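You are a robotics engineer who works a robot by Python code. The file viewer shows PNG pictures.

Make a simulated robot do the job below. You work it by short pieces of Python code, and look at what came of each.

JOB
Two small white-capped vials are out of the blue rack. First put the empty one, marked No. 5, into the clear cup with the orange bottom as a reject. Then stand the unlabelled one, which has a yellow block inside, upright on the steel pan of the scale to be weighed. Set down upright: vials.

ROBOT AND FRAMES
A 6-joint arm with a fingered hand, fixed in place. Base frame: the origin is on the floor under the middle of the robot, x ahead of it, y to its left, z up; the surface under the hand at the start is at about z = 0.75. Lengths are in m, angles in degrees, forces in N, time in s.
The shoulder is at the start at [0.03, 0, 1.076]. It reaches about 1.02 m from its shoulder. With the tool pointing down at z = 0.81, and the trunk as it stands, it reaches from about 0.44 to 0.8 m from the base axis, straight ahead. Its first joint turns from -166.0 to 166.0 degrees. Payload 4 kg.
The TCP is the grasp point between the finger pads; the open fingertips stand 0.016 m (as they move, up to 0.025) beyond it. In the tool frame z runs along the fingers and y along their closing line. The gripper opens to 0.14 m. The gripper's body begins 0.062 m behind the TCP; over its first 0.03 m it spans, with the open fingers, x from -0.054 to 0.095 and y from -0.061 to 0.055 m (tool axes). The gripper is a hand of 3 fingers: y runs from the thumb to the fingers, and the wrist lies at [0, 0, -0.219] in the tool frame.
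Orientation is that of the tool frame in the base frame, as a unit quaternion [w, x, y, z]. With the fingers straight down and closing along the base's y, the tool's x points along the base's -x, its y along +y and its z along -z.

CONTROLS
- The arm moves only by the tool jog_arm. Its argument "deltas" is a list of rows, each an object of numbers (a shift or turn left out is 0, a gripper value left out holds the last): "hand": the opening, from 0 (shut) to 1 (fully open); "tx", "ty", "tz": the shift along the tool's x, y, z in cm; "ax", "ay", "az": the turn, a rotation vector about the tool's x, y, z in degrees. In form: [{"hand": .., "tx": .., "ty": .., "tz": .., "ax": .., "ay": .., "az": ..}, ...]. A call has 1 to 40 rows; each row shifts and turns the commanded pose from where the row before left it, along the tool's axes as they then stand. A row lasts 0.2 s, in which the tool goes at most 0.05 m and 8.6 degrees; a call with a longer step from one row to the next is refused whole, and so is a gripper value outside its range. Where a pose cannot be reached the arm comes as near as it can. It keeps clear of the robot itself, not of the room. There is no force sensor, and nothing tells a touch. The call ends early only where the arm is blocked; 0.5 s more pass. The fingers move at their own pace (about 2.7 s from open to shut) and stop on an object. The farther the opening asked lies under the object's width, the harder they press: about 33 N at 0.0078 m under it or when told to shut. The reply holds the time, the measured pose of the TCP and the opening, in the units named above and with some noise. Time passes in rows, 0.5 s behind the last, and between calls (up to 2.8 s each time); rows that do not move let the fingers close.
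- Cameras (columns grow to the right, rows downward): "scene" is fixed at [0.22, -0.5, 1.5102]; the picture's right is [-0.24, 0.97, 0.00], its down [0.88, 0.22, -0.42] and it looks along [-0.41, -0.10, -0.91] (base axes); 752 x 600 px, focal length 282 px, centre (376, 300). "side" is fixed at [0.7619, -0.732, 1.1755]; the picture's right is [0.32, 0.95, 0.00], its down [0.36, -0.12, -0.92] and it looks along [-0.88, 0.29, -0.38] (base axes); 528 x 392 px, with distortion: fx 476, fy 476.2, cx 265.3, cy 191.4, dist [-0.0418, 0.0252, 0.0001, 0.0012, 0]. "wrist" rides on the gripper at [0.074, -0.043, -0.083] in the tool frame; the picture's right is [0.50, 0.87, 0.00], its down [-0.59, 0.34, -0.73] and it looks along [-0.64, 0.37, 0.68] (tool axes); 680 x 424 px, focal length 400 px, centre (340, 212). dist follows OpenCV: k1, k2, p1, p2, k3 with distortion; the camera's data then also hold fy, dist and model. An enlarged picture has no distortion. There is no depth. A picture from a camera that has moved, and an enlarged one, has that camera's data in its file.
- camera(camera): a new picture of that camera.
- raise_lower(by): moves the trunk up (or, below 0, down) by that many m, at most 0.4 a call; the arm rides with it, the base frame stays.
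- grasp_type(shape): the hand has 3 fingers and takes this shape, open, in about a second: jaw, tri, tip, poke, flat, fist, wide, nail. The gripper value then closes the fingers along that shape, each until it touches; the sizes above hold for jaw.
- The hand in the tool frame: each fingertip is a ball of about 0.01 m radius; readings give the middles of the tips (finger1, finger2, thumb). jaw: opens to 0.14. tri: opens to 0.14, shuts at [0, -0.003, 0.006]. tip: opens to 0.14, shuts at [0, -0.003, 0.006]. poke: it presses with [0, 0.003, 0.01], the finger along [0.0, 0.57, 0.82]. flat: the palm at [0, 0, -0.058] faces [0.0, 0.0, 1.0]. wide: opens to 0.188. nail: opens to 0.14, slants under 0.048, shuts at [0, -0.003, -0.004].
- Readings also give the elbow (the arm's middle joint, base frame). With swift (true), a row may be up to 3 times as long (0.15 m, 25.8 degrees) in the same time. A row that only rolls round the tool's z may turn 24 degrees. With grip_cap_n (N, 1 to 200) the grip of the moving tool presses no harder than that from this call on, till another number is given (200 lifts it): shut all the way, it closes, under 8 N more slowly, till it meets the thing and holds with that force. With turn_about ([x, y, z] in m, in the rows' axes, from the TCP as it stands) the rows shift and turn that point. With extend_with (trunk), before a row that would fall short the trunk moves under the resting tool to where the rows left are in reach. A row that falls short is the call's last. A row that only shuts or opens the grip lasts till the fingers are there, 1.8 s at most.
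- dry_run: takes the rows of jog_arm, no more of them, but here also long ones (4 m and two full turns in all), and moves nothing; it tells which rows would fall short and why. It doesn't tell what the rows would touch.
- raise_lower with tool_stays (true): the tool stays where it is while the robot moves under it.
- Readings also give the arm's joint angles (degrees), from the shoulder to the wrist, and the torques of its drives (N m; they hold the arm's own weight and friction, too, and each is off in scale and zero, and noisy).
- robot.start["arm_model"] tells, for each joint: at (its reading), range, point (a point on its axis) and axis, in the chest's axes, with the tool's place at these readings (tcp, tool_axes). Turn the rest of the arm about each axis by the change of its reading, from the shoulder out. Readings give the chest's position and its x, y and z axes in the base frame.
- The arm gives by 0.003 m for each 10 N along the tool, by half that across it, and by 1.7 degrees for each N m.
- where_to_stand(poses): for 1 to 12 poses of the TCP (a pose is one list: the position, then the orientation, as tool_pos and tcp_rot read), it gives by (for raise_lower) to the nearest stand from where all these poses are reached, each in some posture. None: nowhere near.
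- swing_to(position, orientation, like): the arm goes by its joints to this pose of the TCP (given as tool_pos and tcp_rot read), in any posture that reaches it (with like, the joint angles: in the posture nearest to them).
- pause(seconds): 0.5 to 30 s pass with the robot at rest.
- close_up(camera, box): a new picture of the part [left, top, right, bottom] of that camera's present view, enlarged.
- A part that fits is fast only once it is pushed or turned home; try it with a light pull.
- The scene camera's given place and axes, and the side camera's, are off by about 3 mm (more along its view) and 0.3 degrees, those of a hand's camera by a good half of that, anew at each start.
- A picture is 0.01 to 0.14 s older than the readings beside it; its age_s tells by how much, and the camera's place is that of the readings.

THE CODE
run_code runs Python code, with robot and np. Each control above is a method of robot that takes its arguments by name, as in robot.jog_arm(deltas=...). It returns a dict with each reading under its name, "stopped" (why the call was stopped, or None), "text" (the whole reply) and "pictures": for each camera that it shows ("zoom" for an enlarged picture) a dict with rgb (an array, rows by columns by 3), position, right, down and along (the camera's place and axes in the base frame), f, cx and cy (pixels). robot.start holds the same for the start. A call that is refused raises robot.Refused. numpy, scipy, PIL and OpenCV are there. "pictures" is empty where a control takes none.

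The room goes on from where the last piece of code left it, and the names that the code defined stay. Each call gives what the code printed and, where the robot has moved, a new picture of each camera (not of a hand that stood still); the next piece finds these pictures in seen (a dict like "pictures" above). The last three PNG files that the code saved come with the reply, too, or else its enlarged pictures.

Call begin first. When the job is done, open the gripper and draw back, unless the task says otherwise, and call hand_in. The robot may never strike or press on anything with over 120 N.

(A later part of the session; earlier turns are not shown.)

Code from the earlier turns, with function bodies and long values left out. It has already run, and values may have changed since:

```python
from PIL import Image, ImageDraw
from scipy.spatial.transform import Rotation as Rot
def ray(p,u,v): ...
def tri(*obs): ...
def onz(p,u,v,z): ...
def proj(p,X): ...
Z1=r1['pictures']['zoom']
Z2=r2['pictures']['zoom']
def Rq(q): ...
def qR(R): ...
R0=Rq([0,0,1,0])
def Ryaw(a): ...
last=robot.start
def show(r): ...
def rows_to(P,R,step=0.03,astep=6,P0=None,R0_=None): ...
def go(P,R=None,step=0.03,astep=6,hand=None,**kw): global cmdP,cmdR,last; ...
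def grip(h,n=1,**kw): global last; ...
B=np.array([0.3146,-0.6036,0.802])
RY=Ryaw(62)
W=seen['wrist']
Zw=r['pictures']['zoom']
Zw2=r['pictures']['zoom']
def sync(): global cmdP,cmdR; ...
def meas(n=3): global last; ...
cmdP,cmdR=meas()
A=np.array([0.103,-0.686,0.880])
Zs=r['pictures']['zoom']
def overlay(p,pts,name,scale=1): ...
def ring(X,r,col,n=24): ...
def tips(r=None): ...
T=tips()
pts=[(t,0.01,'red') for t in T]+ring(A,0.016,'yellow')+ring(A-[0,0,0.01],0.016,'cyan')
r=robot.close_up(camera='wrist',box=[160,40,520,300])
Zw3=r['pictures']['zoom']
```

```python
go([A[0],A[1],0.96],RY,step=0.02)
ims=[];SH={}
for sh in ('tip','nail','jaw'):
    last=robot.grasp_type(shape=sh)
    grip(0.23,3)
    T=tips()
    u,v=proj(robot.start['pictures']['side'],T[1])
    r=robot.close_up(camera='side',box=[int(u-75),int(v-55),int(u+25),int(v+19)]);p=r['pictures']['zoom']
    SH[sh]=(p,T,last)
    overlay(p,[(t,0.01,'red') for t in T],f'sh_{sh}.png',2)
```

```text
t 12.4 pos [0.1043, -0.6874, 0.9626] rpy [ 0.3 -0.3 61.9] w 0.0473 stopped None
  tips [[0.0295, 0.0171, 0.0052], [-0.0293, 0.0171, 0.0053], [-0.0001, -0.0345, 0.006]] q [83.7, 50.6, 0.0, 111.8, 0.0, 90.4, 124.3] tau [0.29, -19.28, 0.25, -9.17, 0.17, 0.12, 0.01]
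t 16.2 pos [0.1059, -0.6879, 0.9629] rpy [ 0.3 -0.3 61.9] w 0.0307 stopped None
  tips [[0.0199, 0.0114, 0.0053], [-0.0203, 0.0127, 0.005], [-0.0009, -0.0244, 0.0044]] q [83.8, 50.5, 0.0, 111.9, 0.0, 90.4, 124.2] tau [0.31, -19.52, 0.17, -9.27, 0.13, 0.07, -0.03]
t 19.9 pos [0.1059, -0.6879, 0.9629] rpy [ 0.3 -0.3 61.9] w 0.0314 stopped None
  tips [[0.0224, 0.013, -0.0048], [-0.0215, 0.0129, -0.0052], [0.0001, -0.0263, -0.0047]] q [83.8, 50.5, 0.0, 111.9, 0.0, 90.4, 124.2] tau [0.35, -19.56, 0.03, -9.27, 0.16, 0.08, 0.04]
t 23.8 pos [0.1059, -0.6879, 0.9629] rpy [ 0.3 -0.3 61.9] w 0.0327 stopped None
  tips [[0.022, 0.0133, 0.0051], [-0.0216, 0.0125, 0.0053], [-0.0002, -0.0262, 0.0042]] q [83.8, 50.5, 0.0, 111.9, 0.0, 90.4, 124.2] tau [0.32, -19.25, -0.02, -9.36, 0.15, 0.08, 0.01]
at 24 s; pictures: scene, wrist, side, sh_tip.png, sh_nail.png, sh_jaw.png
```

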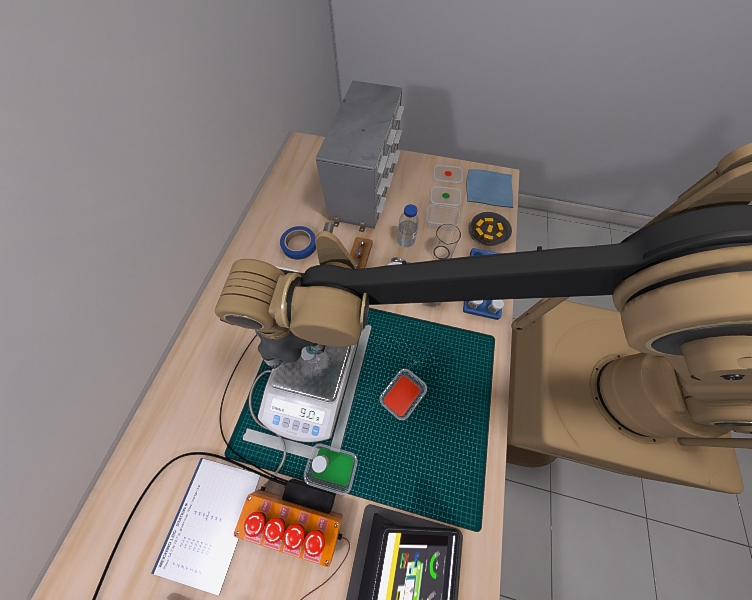

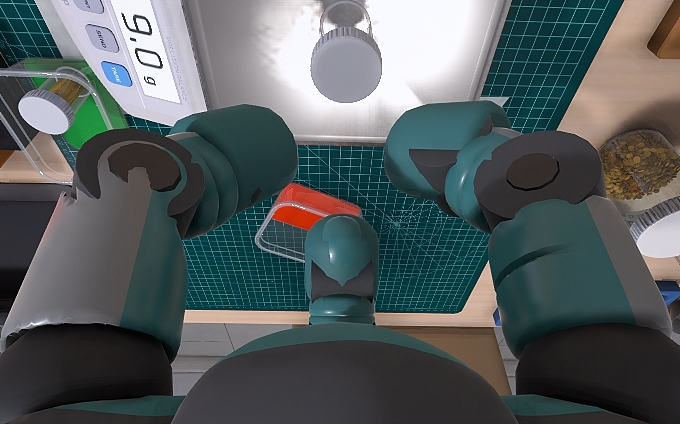

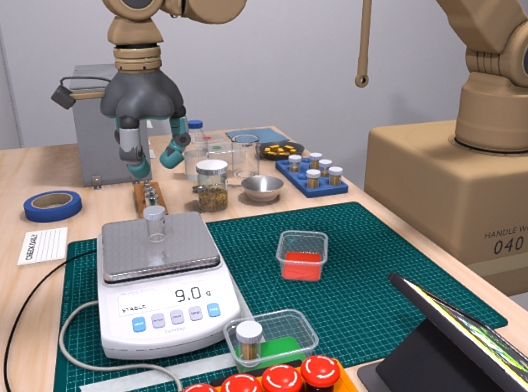

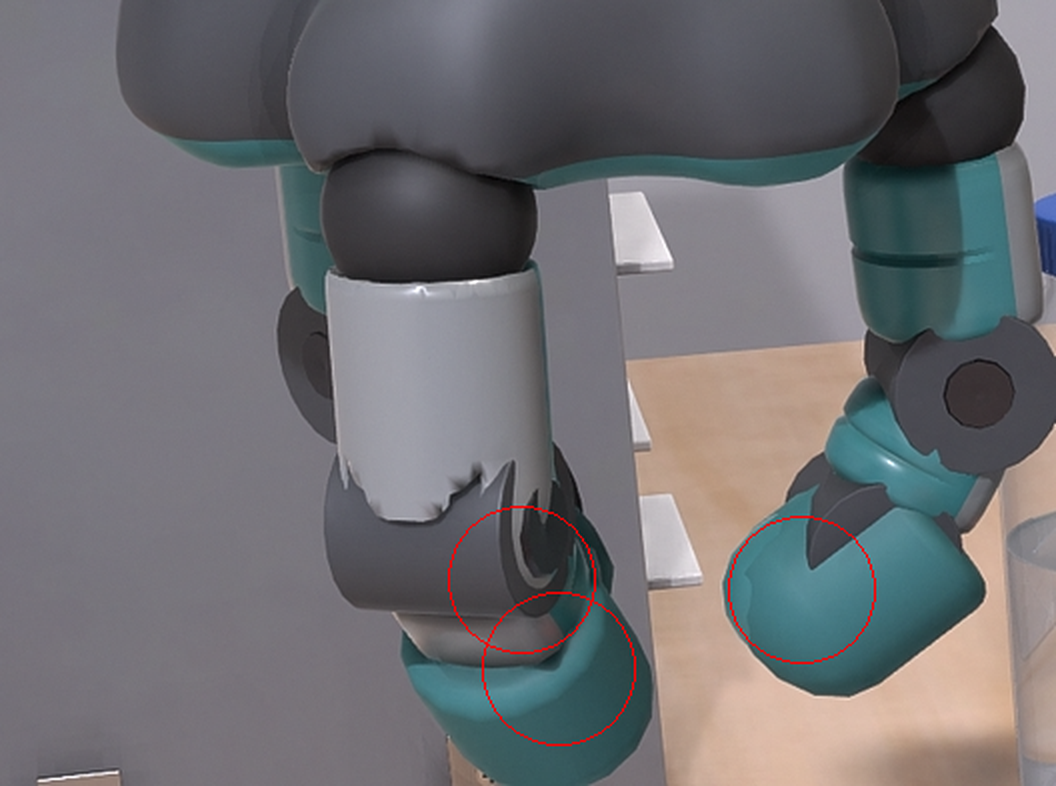

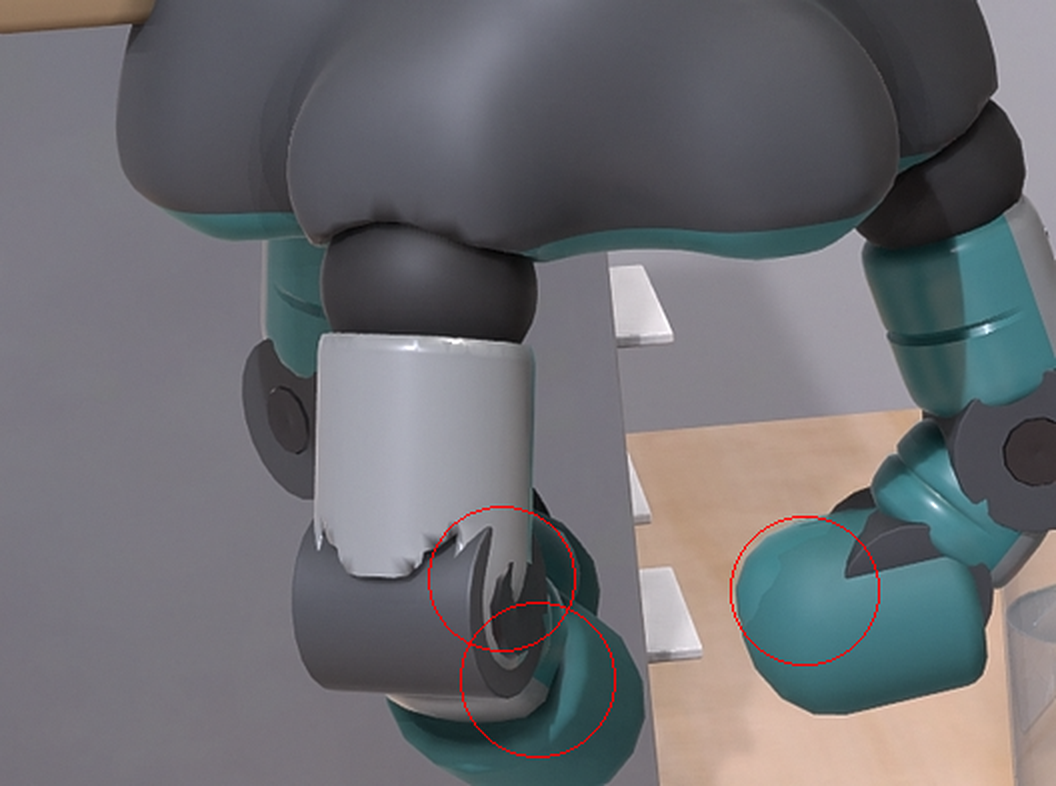

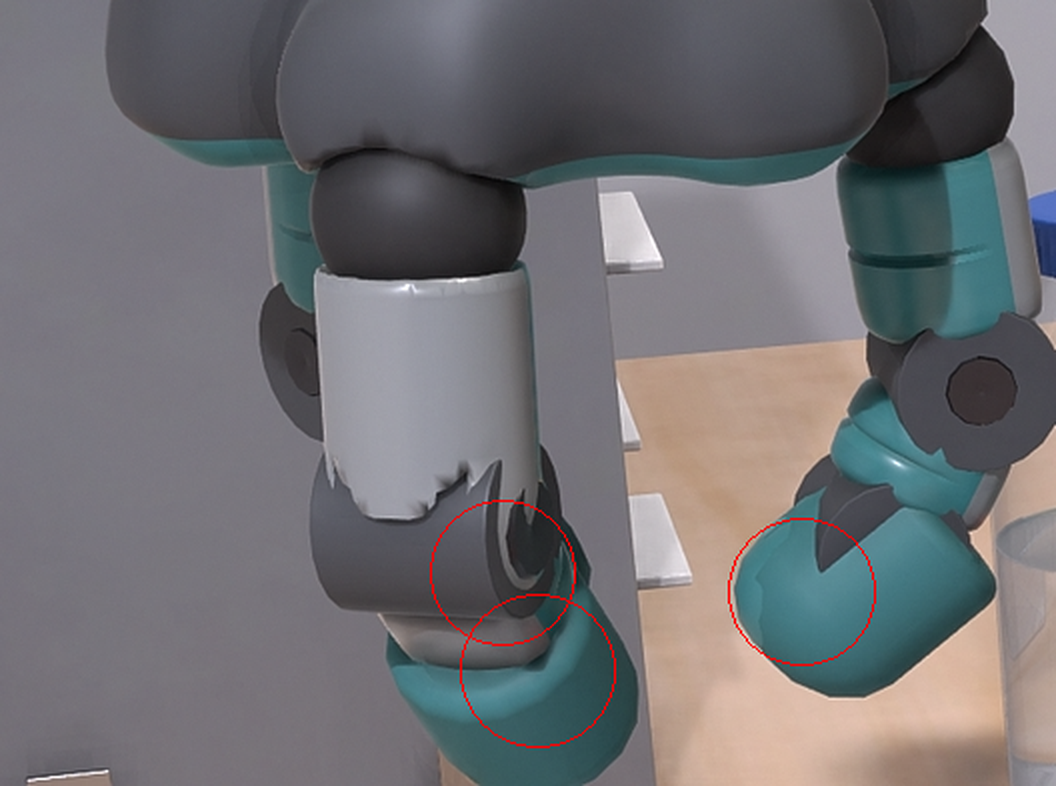

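```python
def servo(P,R=None,tol=0.0007,n=4,quiet=True):
    global cmdP,cmdR,last
    R=cmdR if R is None else R
    for i in range(n):
        last=robot.pause(seconds=0.5);sync()
        e=np.array(P)-cmdP;ea=np.degrees((cmdR.inv()*R).magnitude())
        print('  err mm',(e*1000).round(1),'deg',round(ea,2))
        if np.abs(e).max()<tol and ea<0.6: break
        last=robot.jog_arm(deltas=rows_to(P,R,0.004,1.5)+[{}])
    else:
        last=robot.pause(seconds=0.5);sync()
    show(last)
sync()
RA=Ryaw(124.5)
go([A[0],A[1],0.96],RA,hand=0.34)
sync();go([A[0],A[1],0.905],RA,step=0.012)
servo([A[0],A[1],0.905],RA)
T=tips()
pts=[(t,0.01,'red') for t in T]+ring(A,0.016,'yellow')+ring(A-[0,0,0.01],0.016,'cyan')
r=robot.close_up(camera='wrist',box=[160,40,520,300]);Zw3=r['pictures']['zoom']
overlay(Zw3,pts,'o2.png',2)
```

```text
t 26.5 pos [0.1034, -0.6837, 0.9608] rpy [  0.    0.2 124.6] w 0.0484 stopped None
  tips [[0.029, 0.0173, 0.0044], [-0.0286, 0.0171, 0.0048], [0.0004, -0.0343, 0.0059]] q [83.9, 49.7, 0.0, 113.2, -0.1, 89.8, 61.4] tau [0.38, -18.8, 0.2, -9.46, 0.18, 0.18, 0.05]
t 27.9 pos [0.1042, -0.6867, 0.9016] rpy [  0.1   0.1 124.6] w 0.0484 stopped None
  tips [[0.029, 0.0173, 0.0044], [-0.0286, 0.0171, 0.0048], [0.0004, -0.0343, 0.0059]] q [83.9, 54.6, 0.0, 119.6, -0.1, 89.8, 61.6] tau [0.15, -19.95, -0.1, -9.1, 0.21, 0.15, 0.03]
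  err mm [-1.2  0.6  3.1] deg 0.13
  err mm [ 1.2  0.6 -1.2] deg 0.13
  err mm [ 0.2 -2.   0.9] deg 0.13
  err mm [0.6 0.4 0.1] deg 0.61
t 33.0 pos [0.1027, -0.6865, 0.9048] rpy [ -0.4   0.2 124.6] w 0.0484 stopped None
  tips [[0.029, 0.0173, 0.0044], [-0.0286, 0.0171, 0.0048], [0.0004, -0.0343, 0.0059]] q [84.1, 54.3, 0.0, 119.0, 0.4, 89.9, 61.4] tau [0.59, -19.55, 0.09, -9.11, 0.18, 0.12, 0.02]
at 33 s; pictures: scene, wrist, side, o2.png
```

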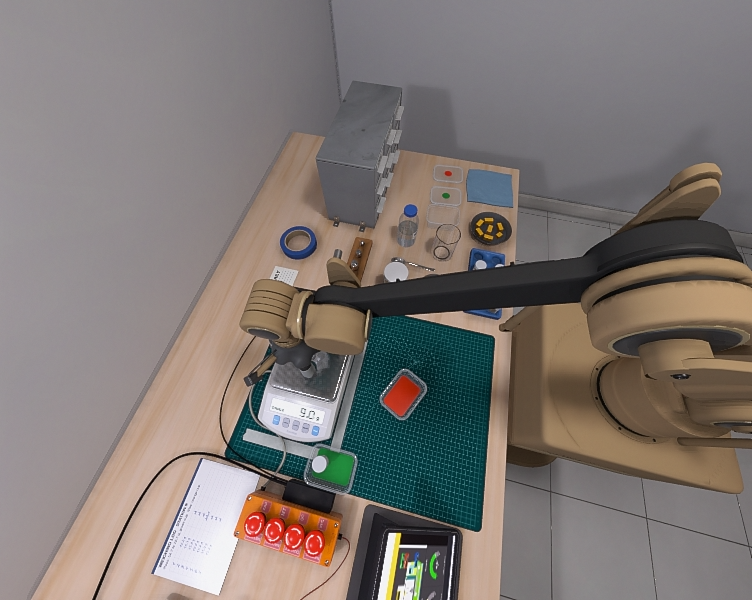

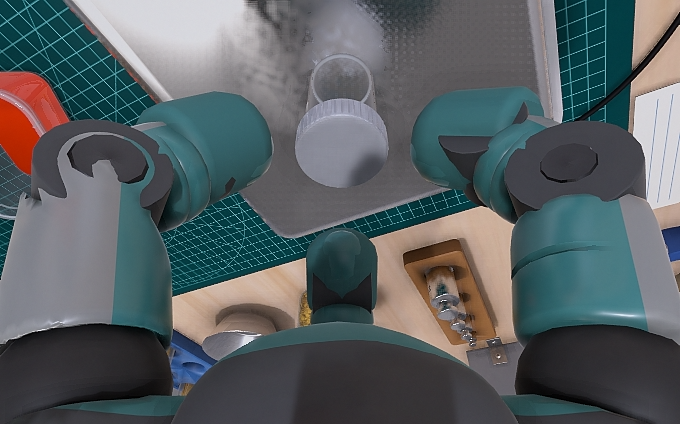

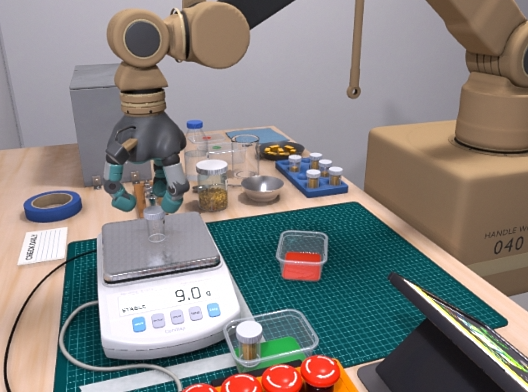

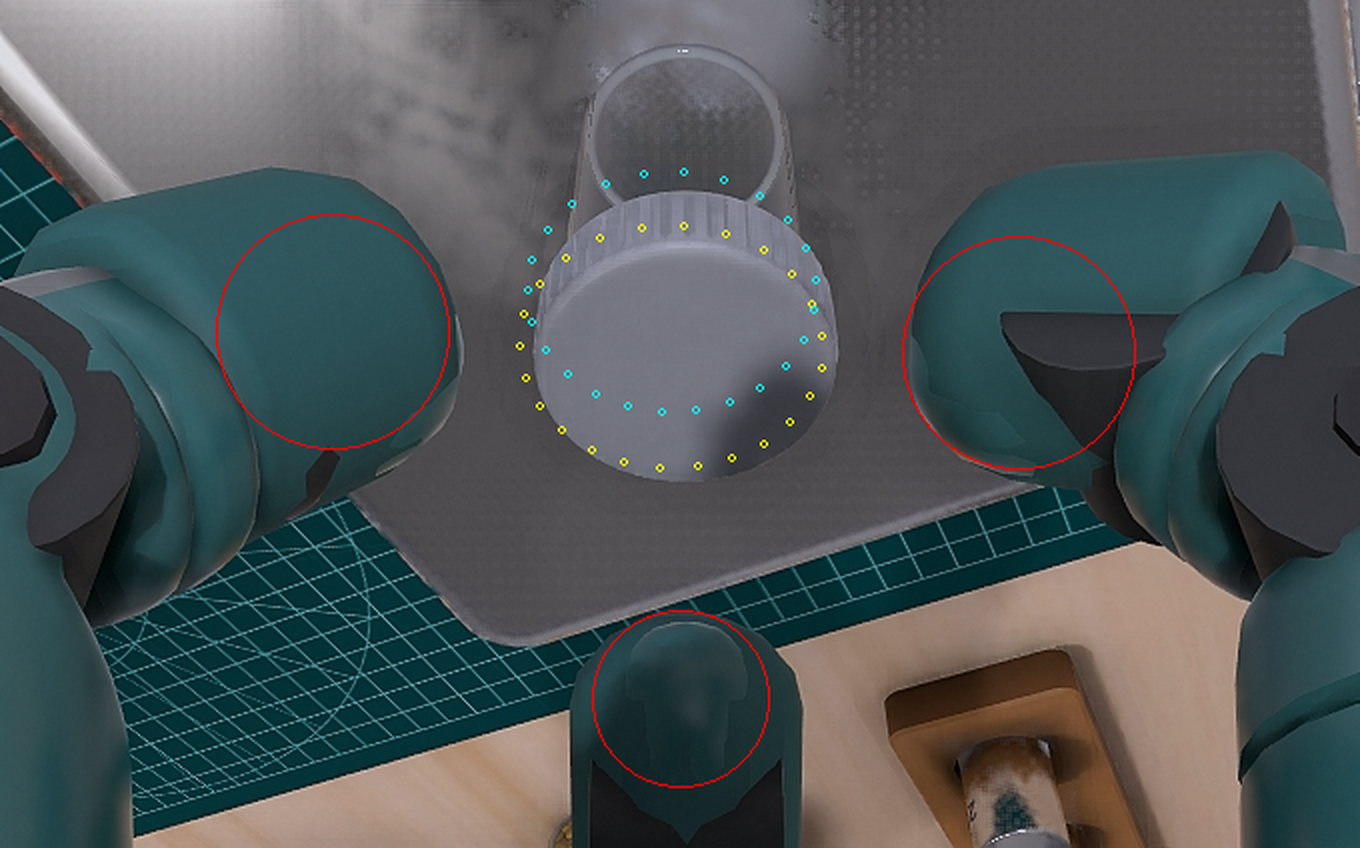

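```python
def rel(d,step=0.003,hand=None,tail=1,**kw):
    global last
    sync()
    rows=rows_to(cmdP+np.array(d),cmdR,step)+[{} for _ in range(tail)]
    if hand is not None: rows[0]['hand']=hand
    last=robot.jog_arm(deltas=rows,**kw);sync();show(last);return last
rel([0,0,-0.021])
r=robot.close_up(camera='side',box=[108,185,196,250]);Zs=r['pictures']['zoom']
T=tips();print(T)
pts=[(t,0.01,'red') for t in T]+ring(A,0.016,'yellow')
overlay(Zs,pts,'o1.png',2)
```

```text
t 34.9 pos [0.1034, -0.6879, 0.8847] rpy [ -0.4   0.2 124.6] w 0.0484 stopped None
  tips [[0.029, 0.0173, 0.0044], [-0.0286, 0.0171, 0.0048], [0.0004, -0.0343, 0.0059]] q [84.0, 56.4, 0.0, 121.1, 0.4, 89.9, 61.4] tau [0.33, -19.58, 0.07, -8.88, 0.22, 0.21, 0.05]
[[ 0.1056 -0.7216  0.8803]
 [ 0.0731 -0.674   0.8797]
 [ 0.1319 -0.6688  0.879 ]]
at 35 s; pictures: scene, wrist, side, o1.png
```

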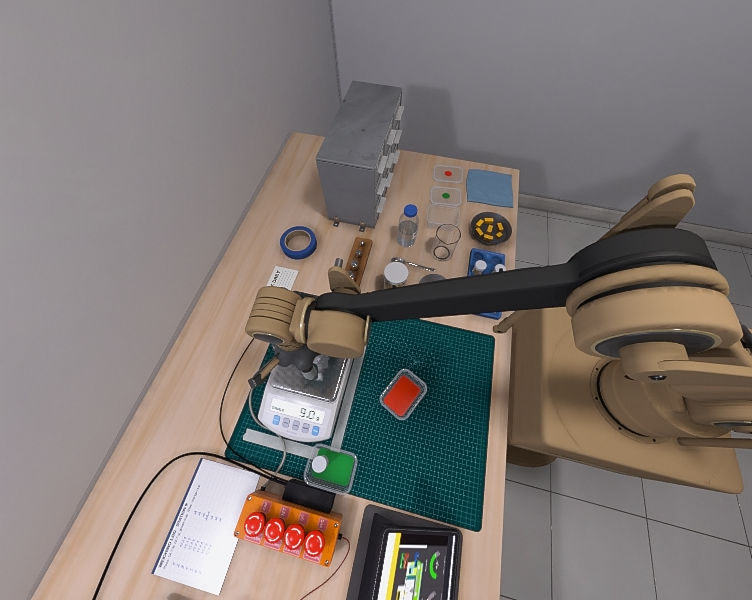

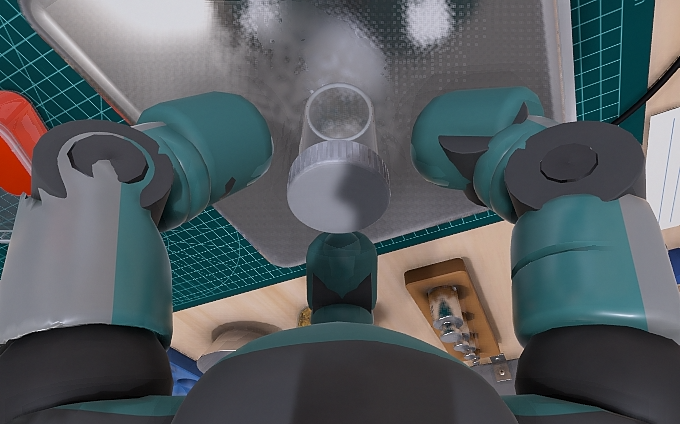

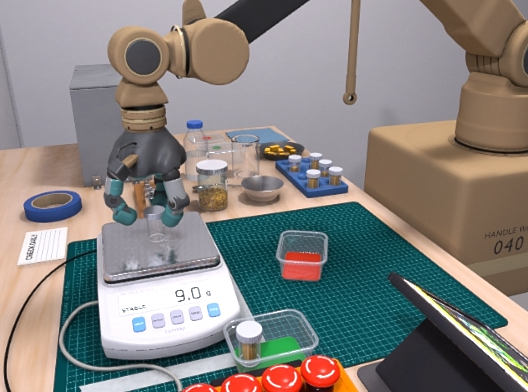

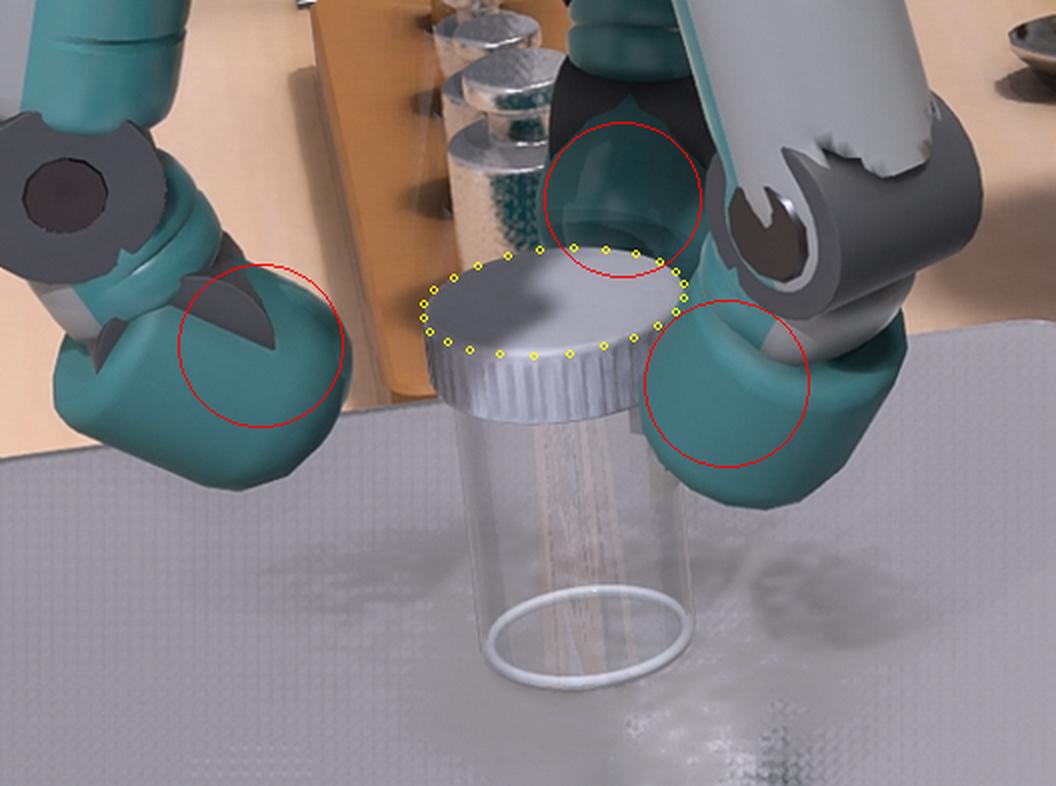

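```python
rel([0.0003,0.001,0])
grip(0.0,1,grip_cap_n=6)
last=robot.pause(seconds=1.0);show(last)
def look(name='o1.png',box=None):
    r=robot.close_up(camera='side',box=box);p=r['pictures']['zoom']
    overlay(p,[],name,2);return p
Zs=look(box=[108,185,196,250])
r=robot.close_up(camera='side',box=[100,260,230,340]);overlay(r['pictures']['zoom'],[],'o2.png')
```

```text
t 35.4 pos [0.1032, -0.6866, 0.8836] rpy [ -0.4   0.2 124.6] w 0.0484 stopped None
  tips [[0.029, 0.0173, 0.0044], [-0.0286, 0.0171, 0.0048], [0.0004, -0.0343, 0.0059]] q [84.1, 56.3, 0.0, 121.3, 0.4, 89.9, 61.4] tau [0.27, -19.94, -0.18, -9.01, 0.22, 0.13, 0.01]
t 36.9 pos [0.1032, -0.6866, 0.8836] rpy [ -0.4   0.2 124.6] w 0.0273 stopped None
  tips [[0.0204, 0.0124, 0.005], [-0.0218, 0.0123, 0.0062], [-0.0005, -0.0239, 0.0052]] q [84.1, 56.3, 0.0, 121.3, 0.4, 89.9, 61.4] tau [0.38, -19.61, 0.11, -8.86, 0.25, 0.13, 0.0]
t 37.9 pos [0.1032, -0.6866, 0.8836] rpy [ -0.4   0.2 124.6] w 0.0274 stopped None
  tips [[0.0209, 0.0119, 0.0047], [-0.0212, 0.0119, 0.0063], [-0.0005, -0.0239, 0.0052]] q [84.1, 56.3, 0.0, 121.3, 0.4, 89.9, 61.4] tau [0.29, -19.89, 0.0, -8.69, 0.21, 0.13, 0.02]
at 38 s; pictures: scene, wrist, side, o1.png, o2.png
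```

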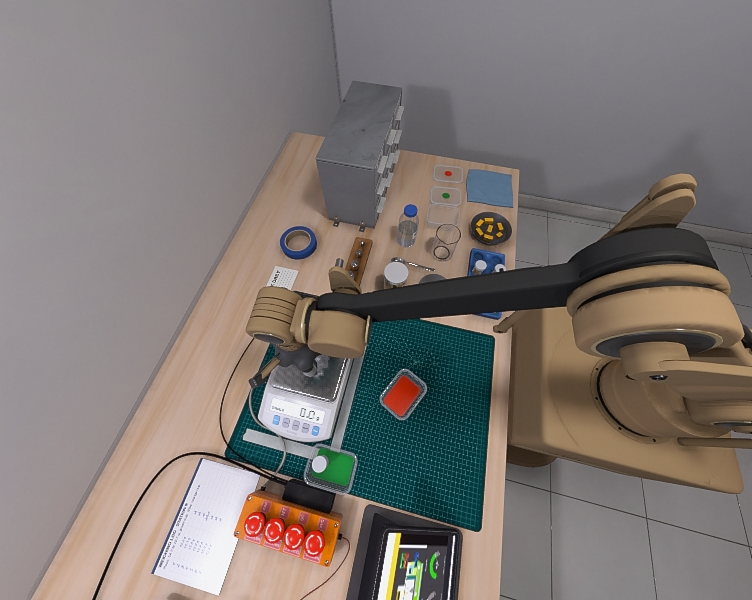

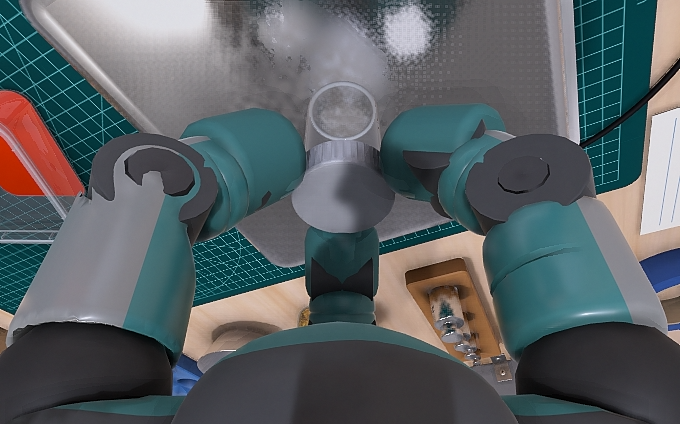

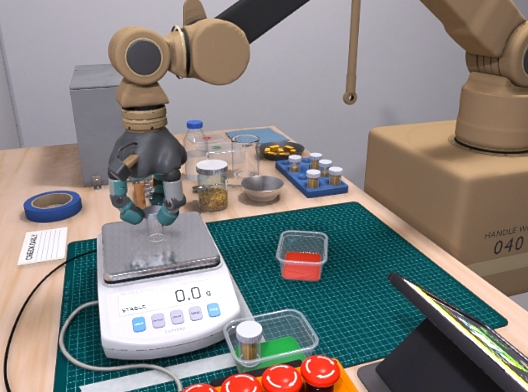

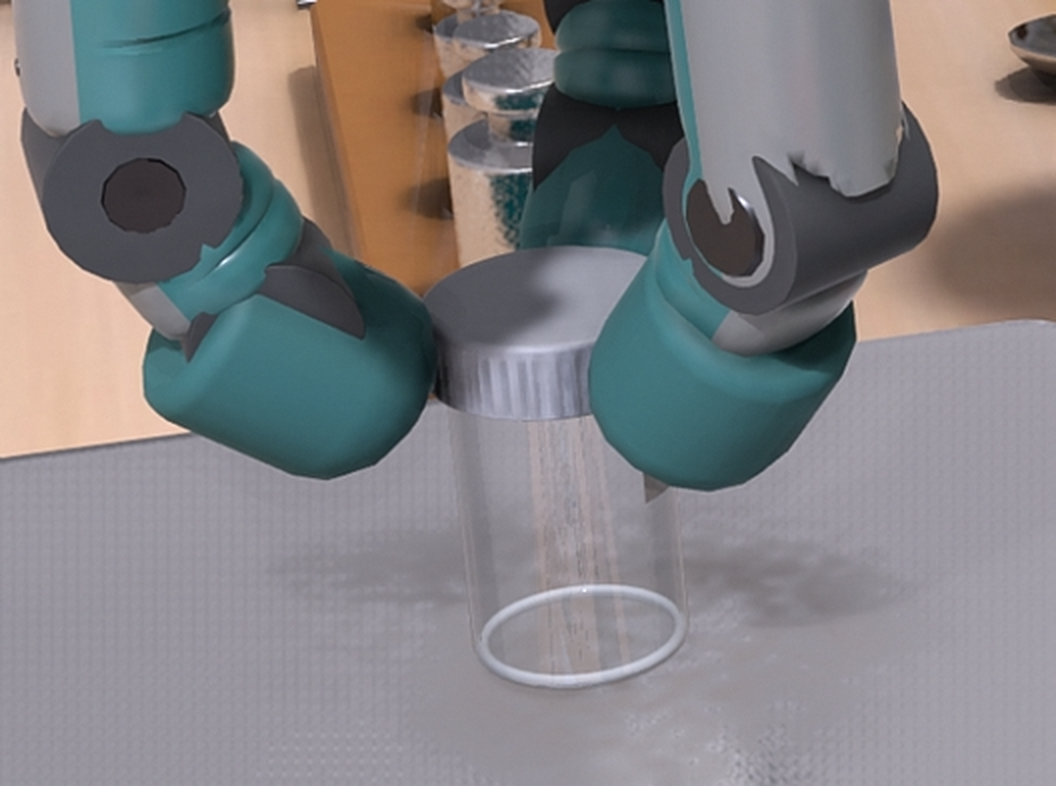

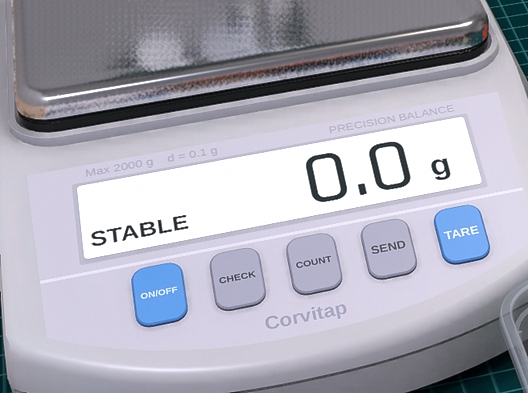

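```python
rel([0,0,0.012],step=0.003,tail=0)
rel([0,0,0.04],step=0.01,tail=0)
RC=Ryaw(34.5)
ang=np.radians(64.5);across=np.array([np.cos(ang),np.sin(ang),0]);alongv=np.array([np.sin(ang),-np.cos(ang),0])
Cc=np.array([0.1247,-0.4538,0.0])
PC=Cc-0.007*across
go([PC[0],PC[1],0.935],RC,step=0.02,astep=6)
sync();go([PC[0],PC[1],0.875],RC,step=0.01)
u,v=proj(robot.start['pictures']['side'],[PC[0],PC[1],0.82])
Zs=look(box=[int(u-75),int(v-50),int(u+75),int(v+62)])
r=robot.close_up(camera='scene',box=[240,300,440,460]);overlay(r['pictures']['zoom'],[],'o2.png')
```

```text
t 39.3 pos [0.1012, -0.6849, 0.8969] rpy [ -0.4   0.3 124.7] w 0.0274 stopped None
  tips [[0.0209, 0.0119, 0.0047], [-0.0212, 0.0119, 0.0063], [-0.0005, -0.0239, 0.0052]] q [84.1, 55.0, 0.0, 120.2, 0.4, 89.9, 61.3] tau [-0.33, -20.12, 0.14, -9.08, 0.2, 0.15, 0.08]
t 40.7 pos [0.1019, -0.6855, 0.936] rpy [ -0.4   0.3 124.7] w 0.0274 stopped None
  tips [[0.0209, 0.0119, 0.0047], [-0.0212, 0.0119, 0.0063], [-0.0005, -0.0239, 0.0052]] q [84.2, 51.9, 0.0, 115.5, 0.4, 89.9, 61.2] tau [0.21, -18.99, -0.09, -8.83, 0.19, 0.06, 0.03]
t 44.4 pos [0.1228, -0.4601, 0.9348] rpy [ 0.1  0.3 34.7] w 0.0281 stopped None
  tips [[0.0209, 0.0119, 0.0047], [-0.0205, 0.0111, 0.0045], [0.0002, -0.023, 0.0051]] q [78.4, 24.0, 0.0, 139.1, -0.4, 89.9, 157.0] tau [0.37, -12.07, 0.23, -7.45, 0.17, 0.08, -0.02]
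t 46.1 pos [0.122, -0.4593, 0.8753] rpy [-0.1  0.1 34.3] w 0.0274 stopped None
  tips [[0.0202, 0.0119, 0.0055], [-0.0205, 0.0111, 0.0045], [0.0002, -0.023, 0.0051]] q [78.6, 32.5, 0.0, 149.1, -0.1, 89.9, 157.0] tau [0.4, -13.37, -0.24, -6.43, 0.16, 0.05, 0.01]
at 47 s; pictures: scene, wrist, side, o1.png, o2.png
```

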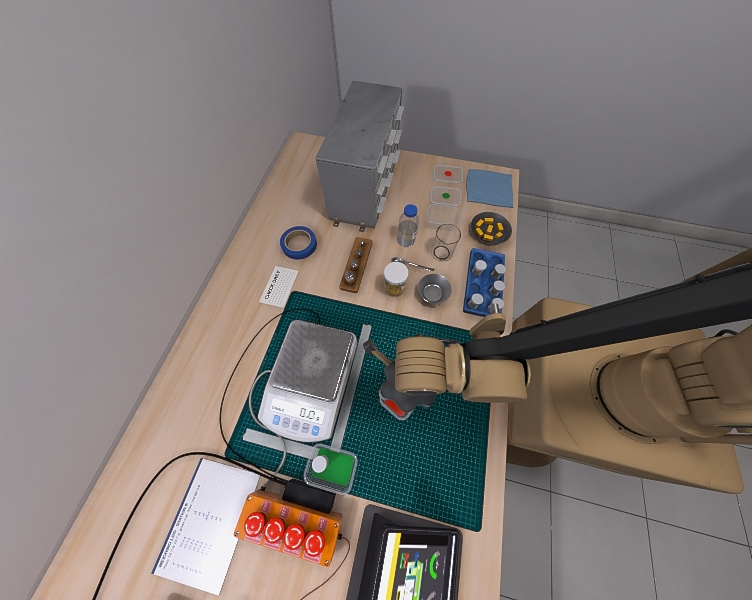

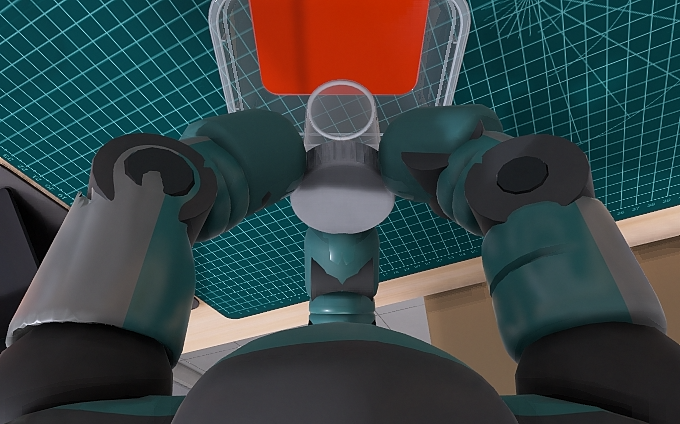

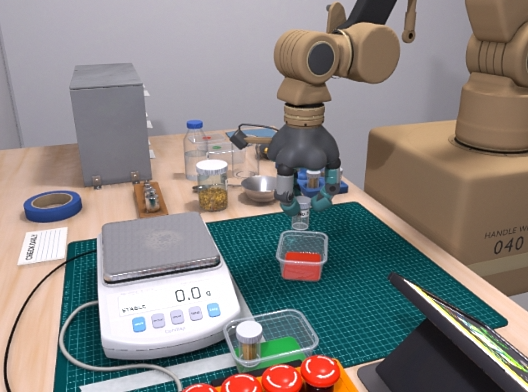

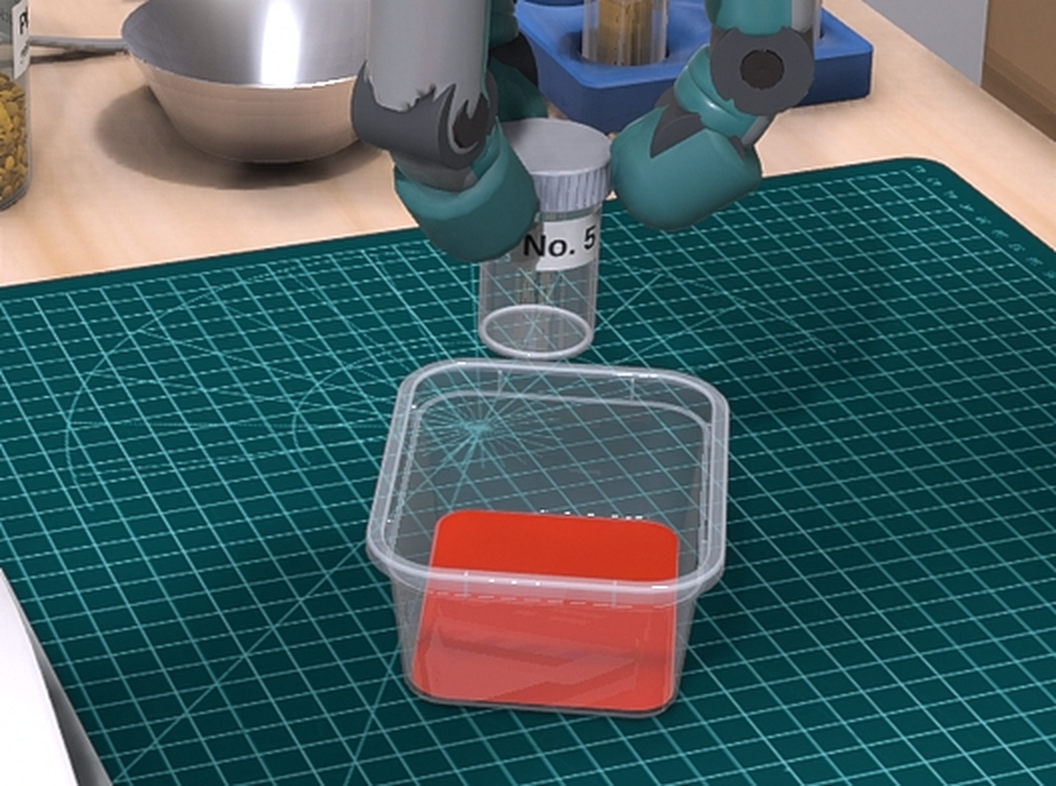

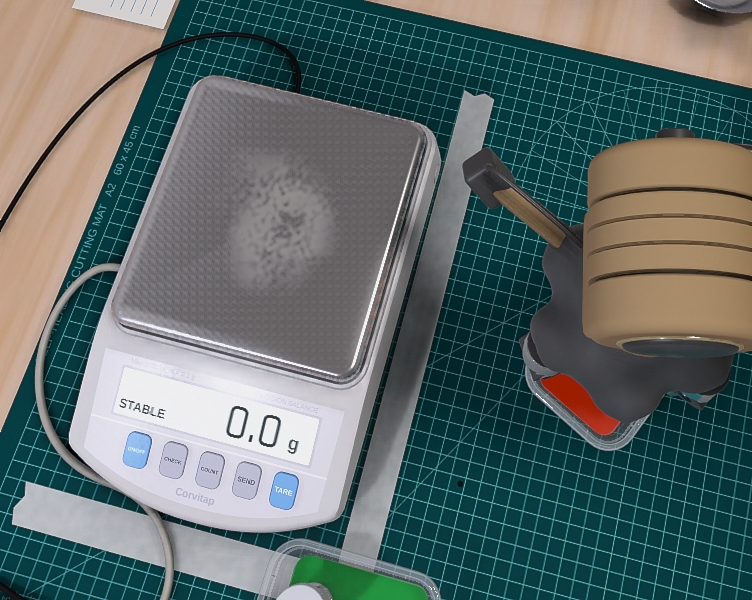

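```python
sync()
print(robot.dry_run(deltas=rows_to([PC[0],PC[1],0.80],RC))['text'])
go([PC[0],PC[1],0.83],RC,step=0.008)
sync();rel([PC[0]-cmdP[0],PC[1]-cmdP[1],0.818-cmdP[2]])
boxC=[256,205,350,285]
Zs=look(box=boxC)
r=robot.close_up(camera='wrist',box=[120,0,560,274]);overlay(r['pictures']['zoom'],[],'o2.png',2)
```

```text
every row is in reach
fingertips at the last pose, as now bent (base frame): [[0.098, -0.462, 0.795], [0.132, -0.439, 0.795], [0.134, -0.48, 0.795]]
t 49.0 pos [0.1207, -0.4608, 0.8318] rpy [-0.1  0.  34.3] w 0.0285 stopped None
  tips [[0.0202, 0.0119, 0.0055], [-0.0205, 0.0111, 0.0045], [0.0002, -0.023, 0.0051]] q [78.7, 39.6, 0.0, 155.9, -0.1, 89.9, 156.9] tau [0.24, -13.98, -0.04, -5.95, 0.16, 0.08, 0.02]
t 50.7 pos [0.1225, -0.4616, 0.8156] rpy [ 0.   0.  34.3] w 0.0286 stopped None
  tips [[0.0202, 0.0119, 0.0055], [-0.0205, 0.0111, 0.0045], [0.0002, -0.023, 0.0051]] q [78.7, 42.1, 0.0, 158.0, -0.1, 89.9, 156.9] tau [0.44, -14.35, -0.19, -5.57, 0.15, 0.09, 0.02]
at 51 s; pictures: scene, wrist, side, o1.png, o2.png
```

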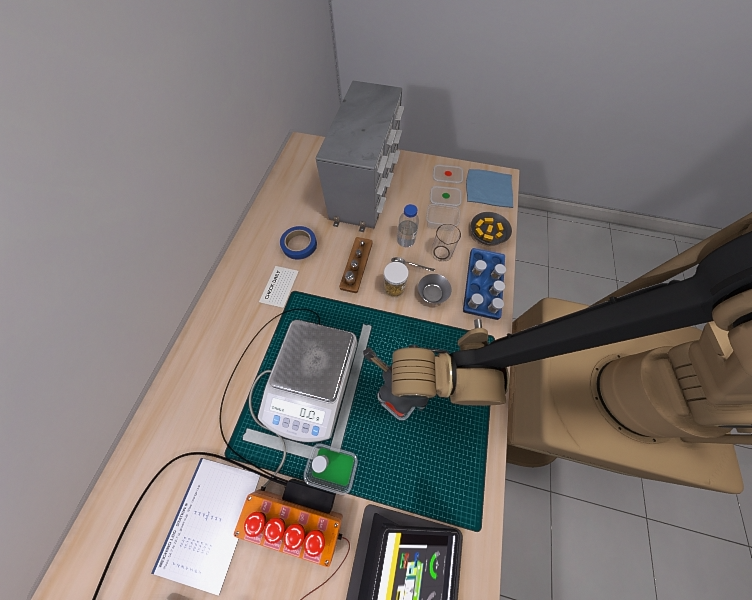

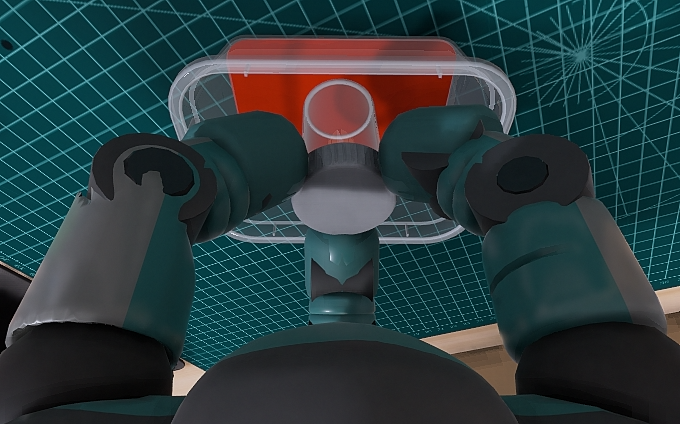

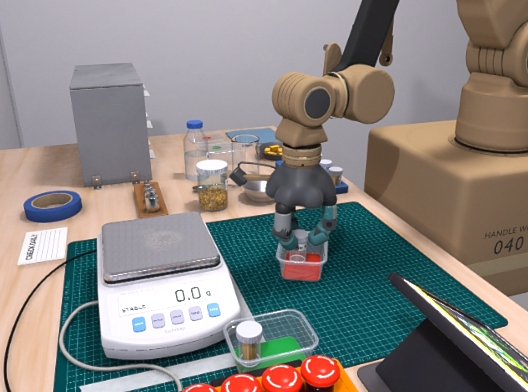

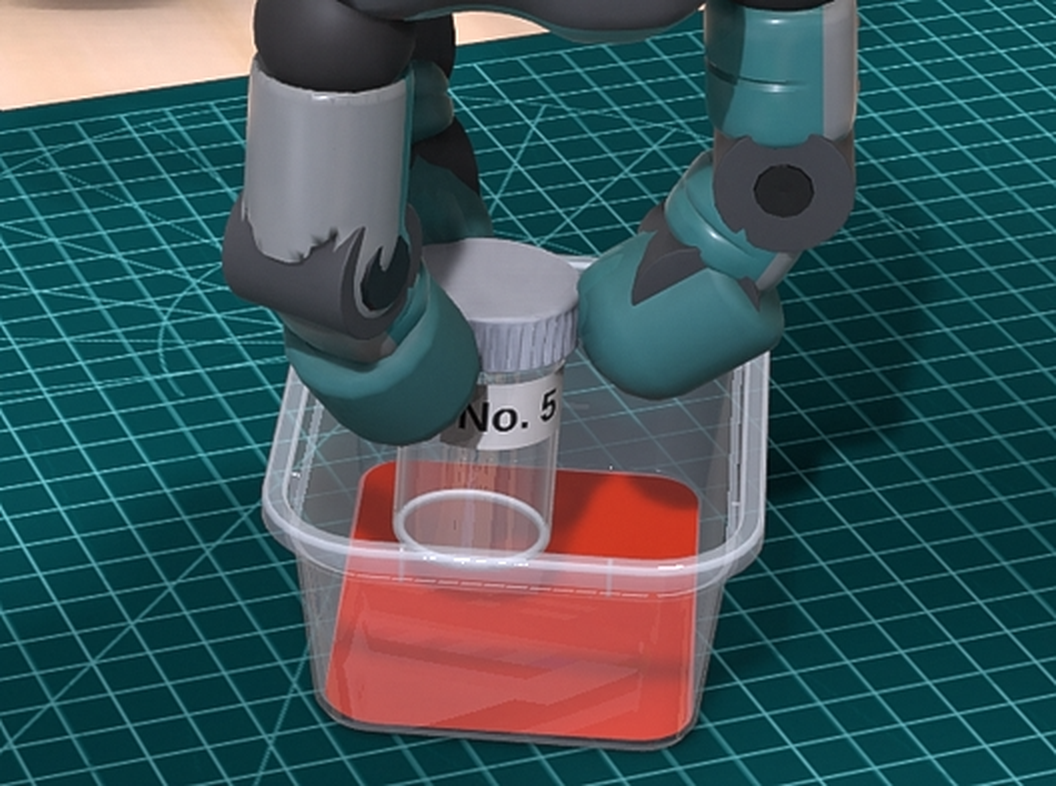

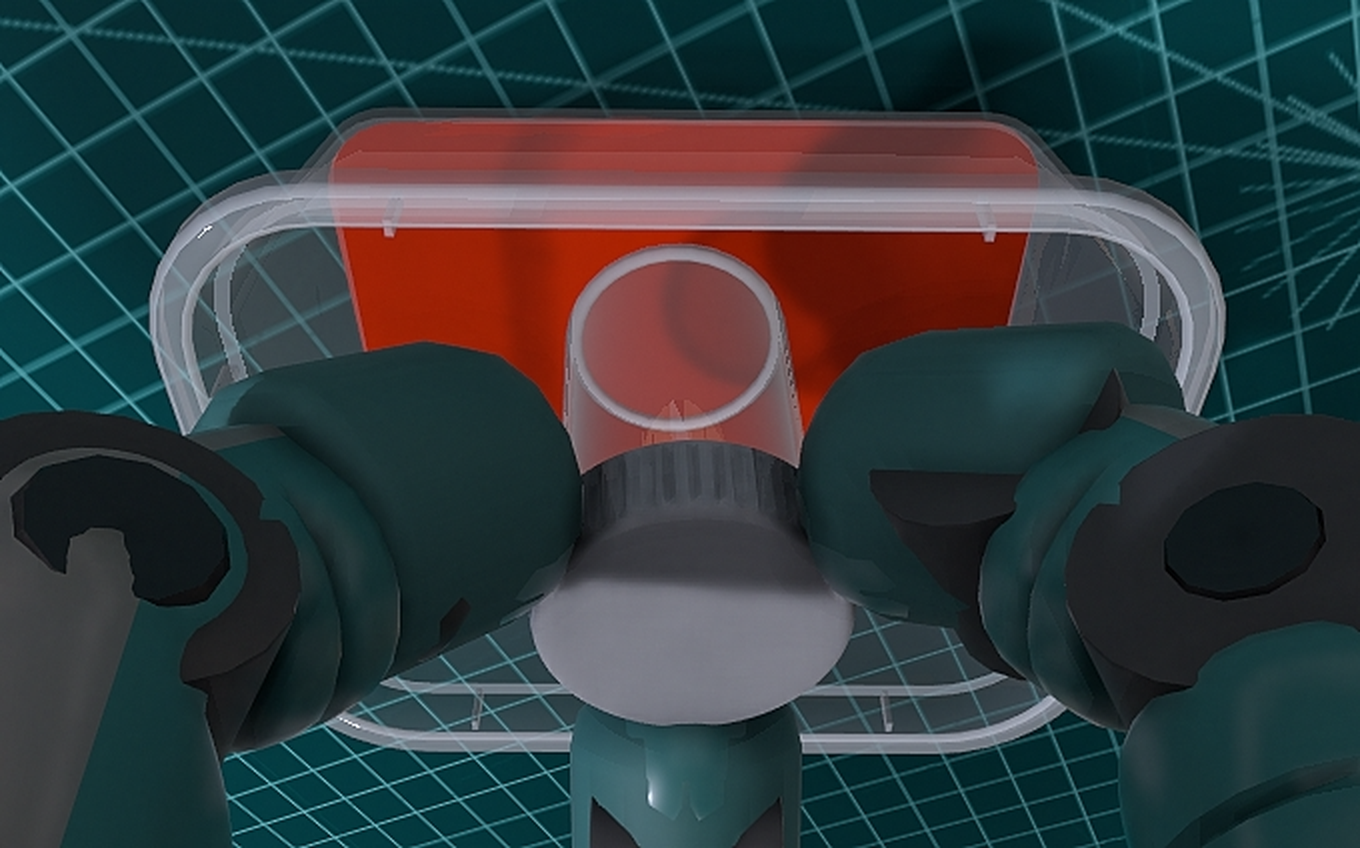

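```python
def z_on_vertical(p,u,v,xy):
    o,d=ray(p,u,v);t=np.dot(np.array(xy[:2])-o[:2],d[:2])/np.dot(d[:2],d[:2]);return o+t*d
print('B base ring',z_on_vertical(Z2,176,305,B),'top',z_on_vertical(Z2,174,170,B))
print('A base ring',z_on_vertical(Z1,250,285,A),'top',z_on_vertical(Z1,237,147,A))
print('now ring',z_on_vertical(Zs,471/2,527/2,cmdP),'top',z_on_vertical(Zs,492/2,280/2,cmdP))
rel([0,0,-0.007],step=0.002)
Zs=look(box=boxC)
r=robot.close_up(camera='wrist',box=[120,0,560,274]);overlay(r['pictures']['zoom'],[],'o2.png',2)
```

```text
B base ring [ 0.3147 -0.6034  0.7544] top [ 0.3147 -0.6033  0.8022]
A base ring [ 0.103  -0.6859  0.8326] top [ 0.103  -0.6857  0.8798]
now ring [ 0.1223 -0.4621  0.7657] top [ 0.1232 -0.46    0.8132]
t 52.2 pos [0.1221, -0.4621, 0.8067] rpy [ 0.   0.1 34.2] w 0.0282 stopped None
  tips [[0.0202, 0.0119, 0.0055], [-0.0205, 0.0111, 0.0045], [0.0002, -0.023, 0.0051]] q [78.6, 43.3, 0.0, 159.0, -0.1, 89.9, 157.1] tau [0.13, -14.47, -0.17, -5.42, 0.13, 0.05, 0.03]
at 52 s; pictures: scene, wrist, side, o1.png, o2.png
```

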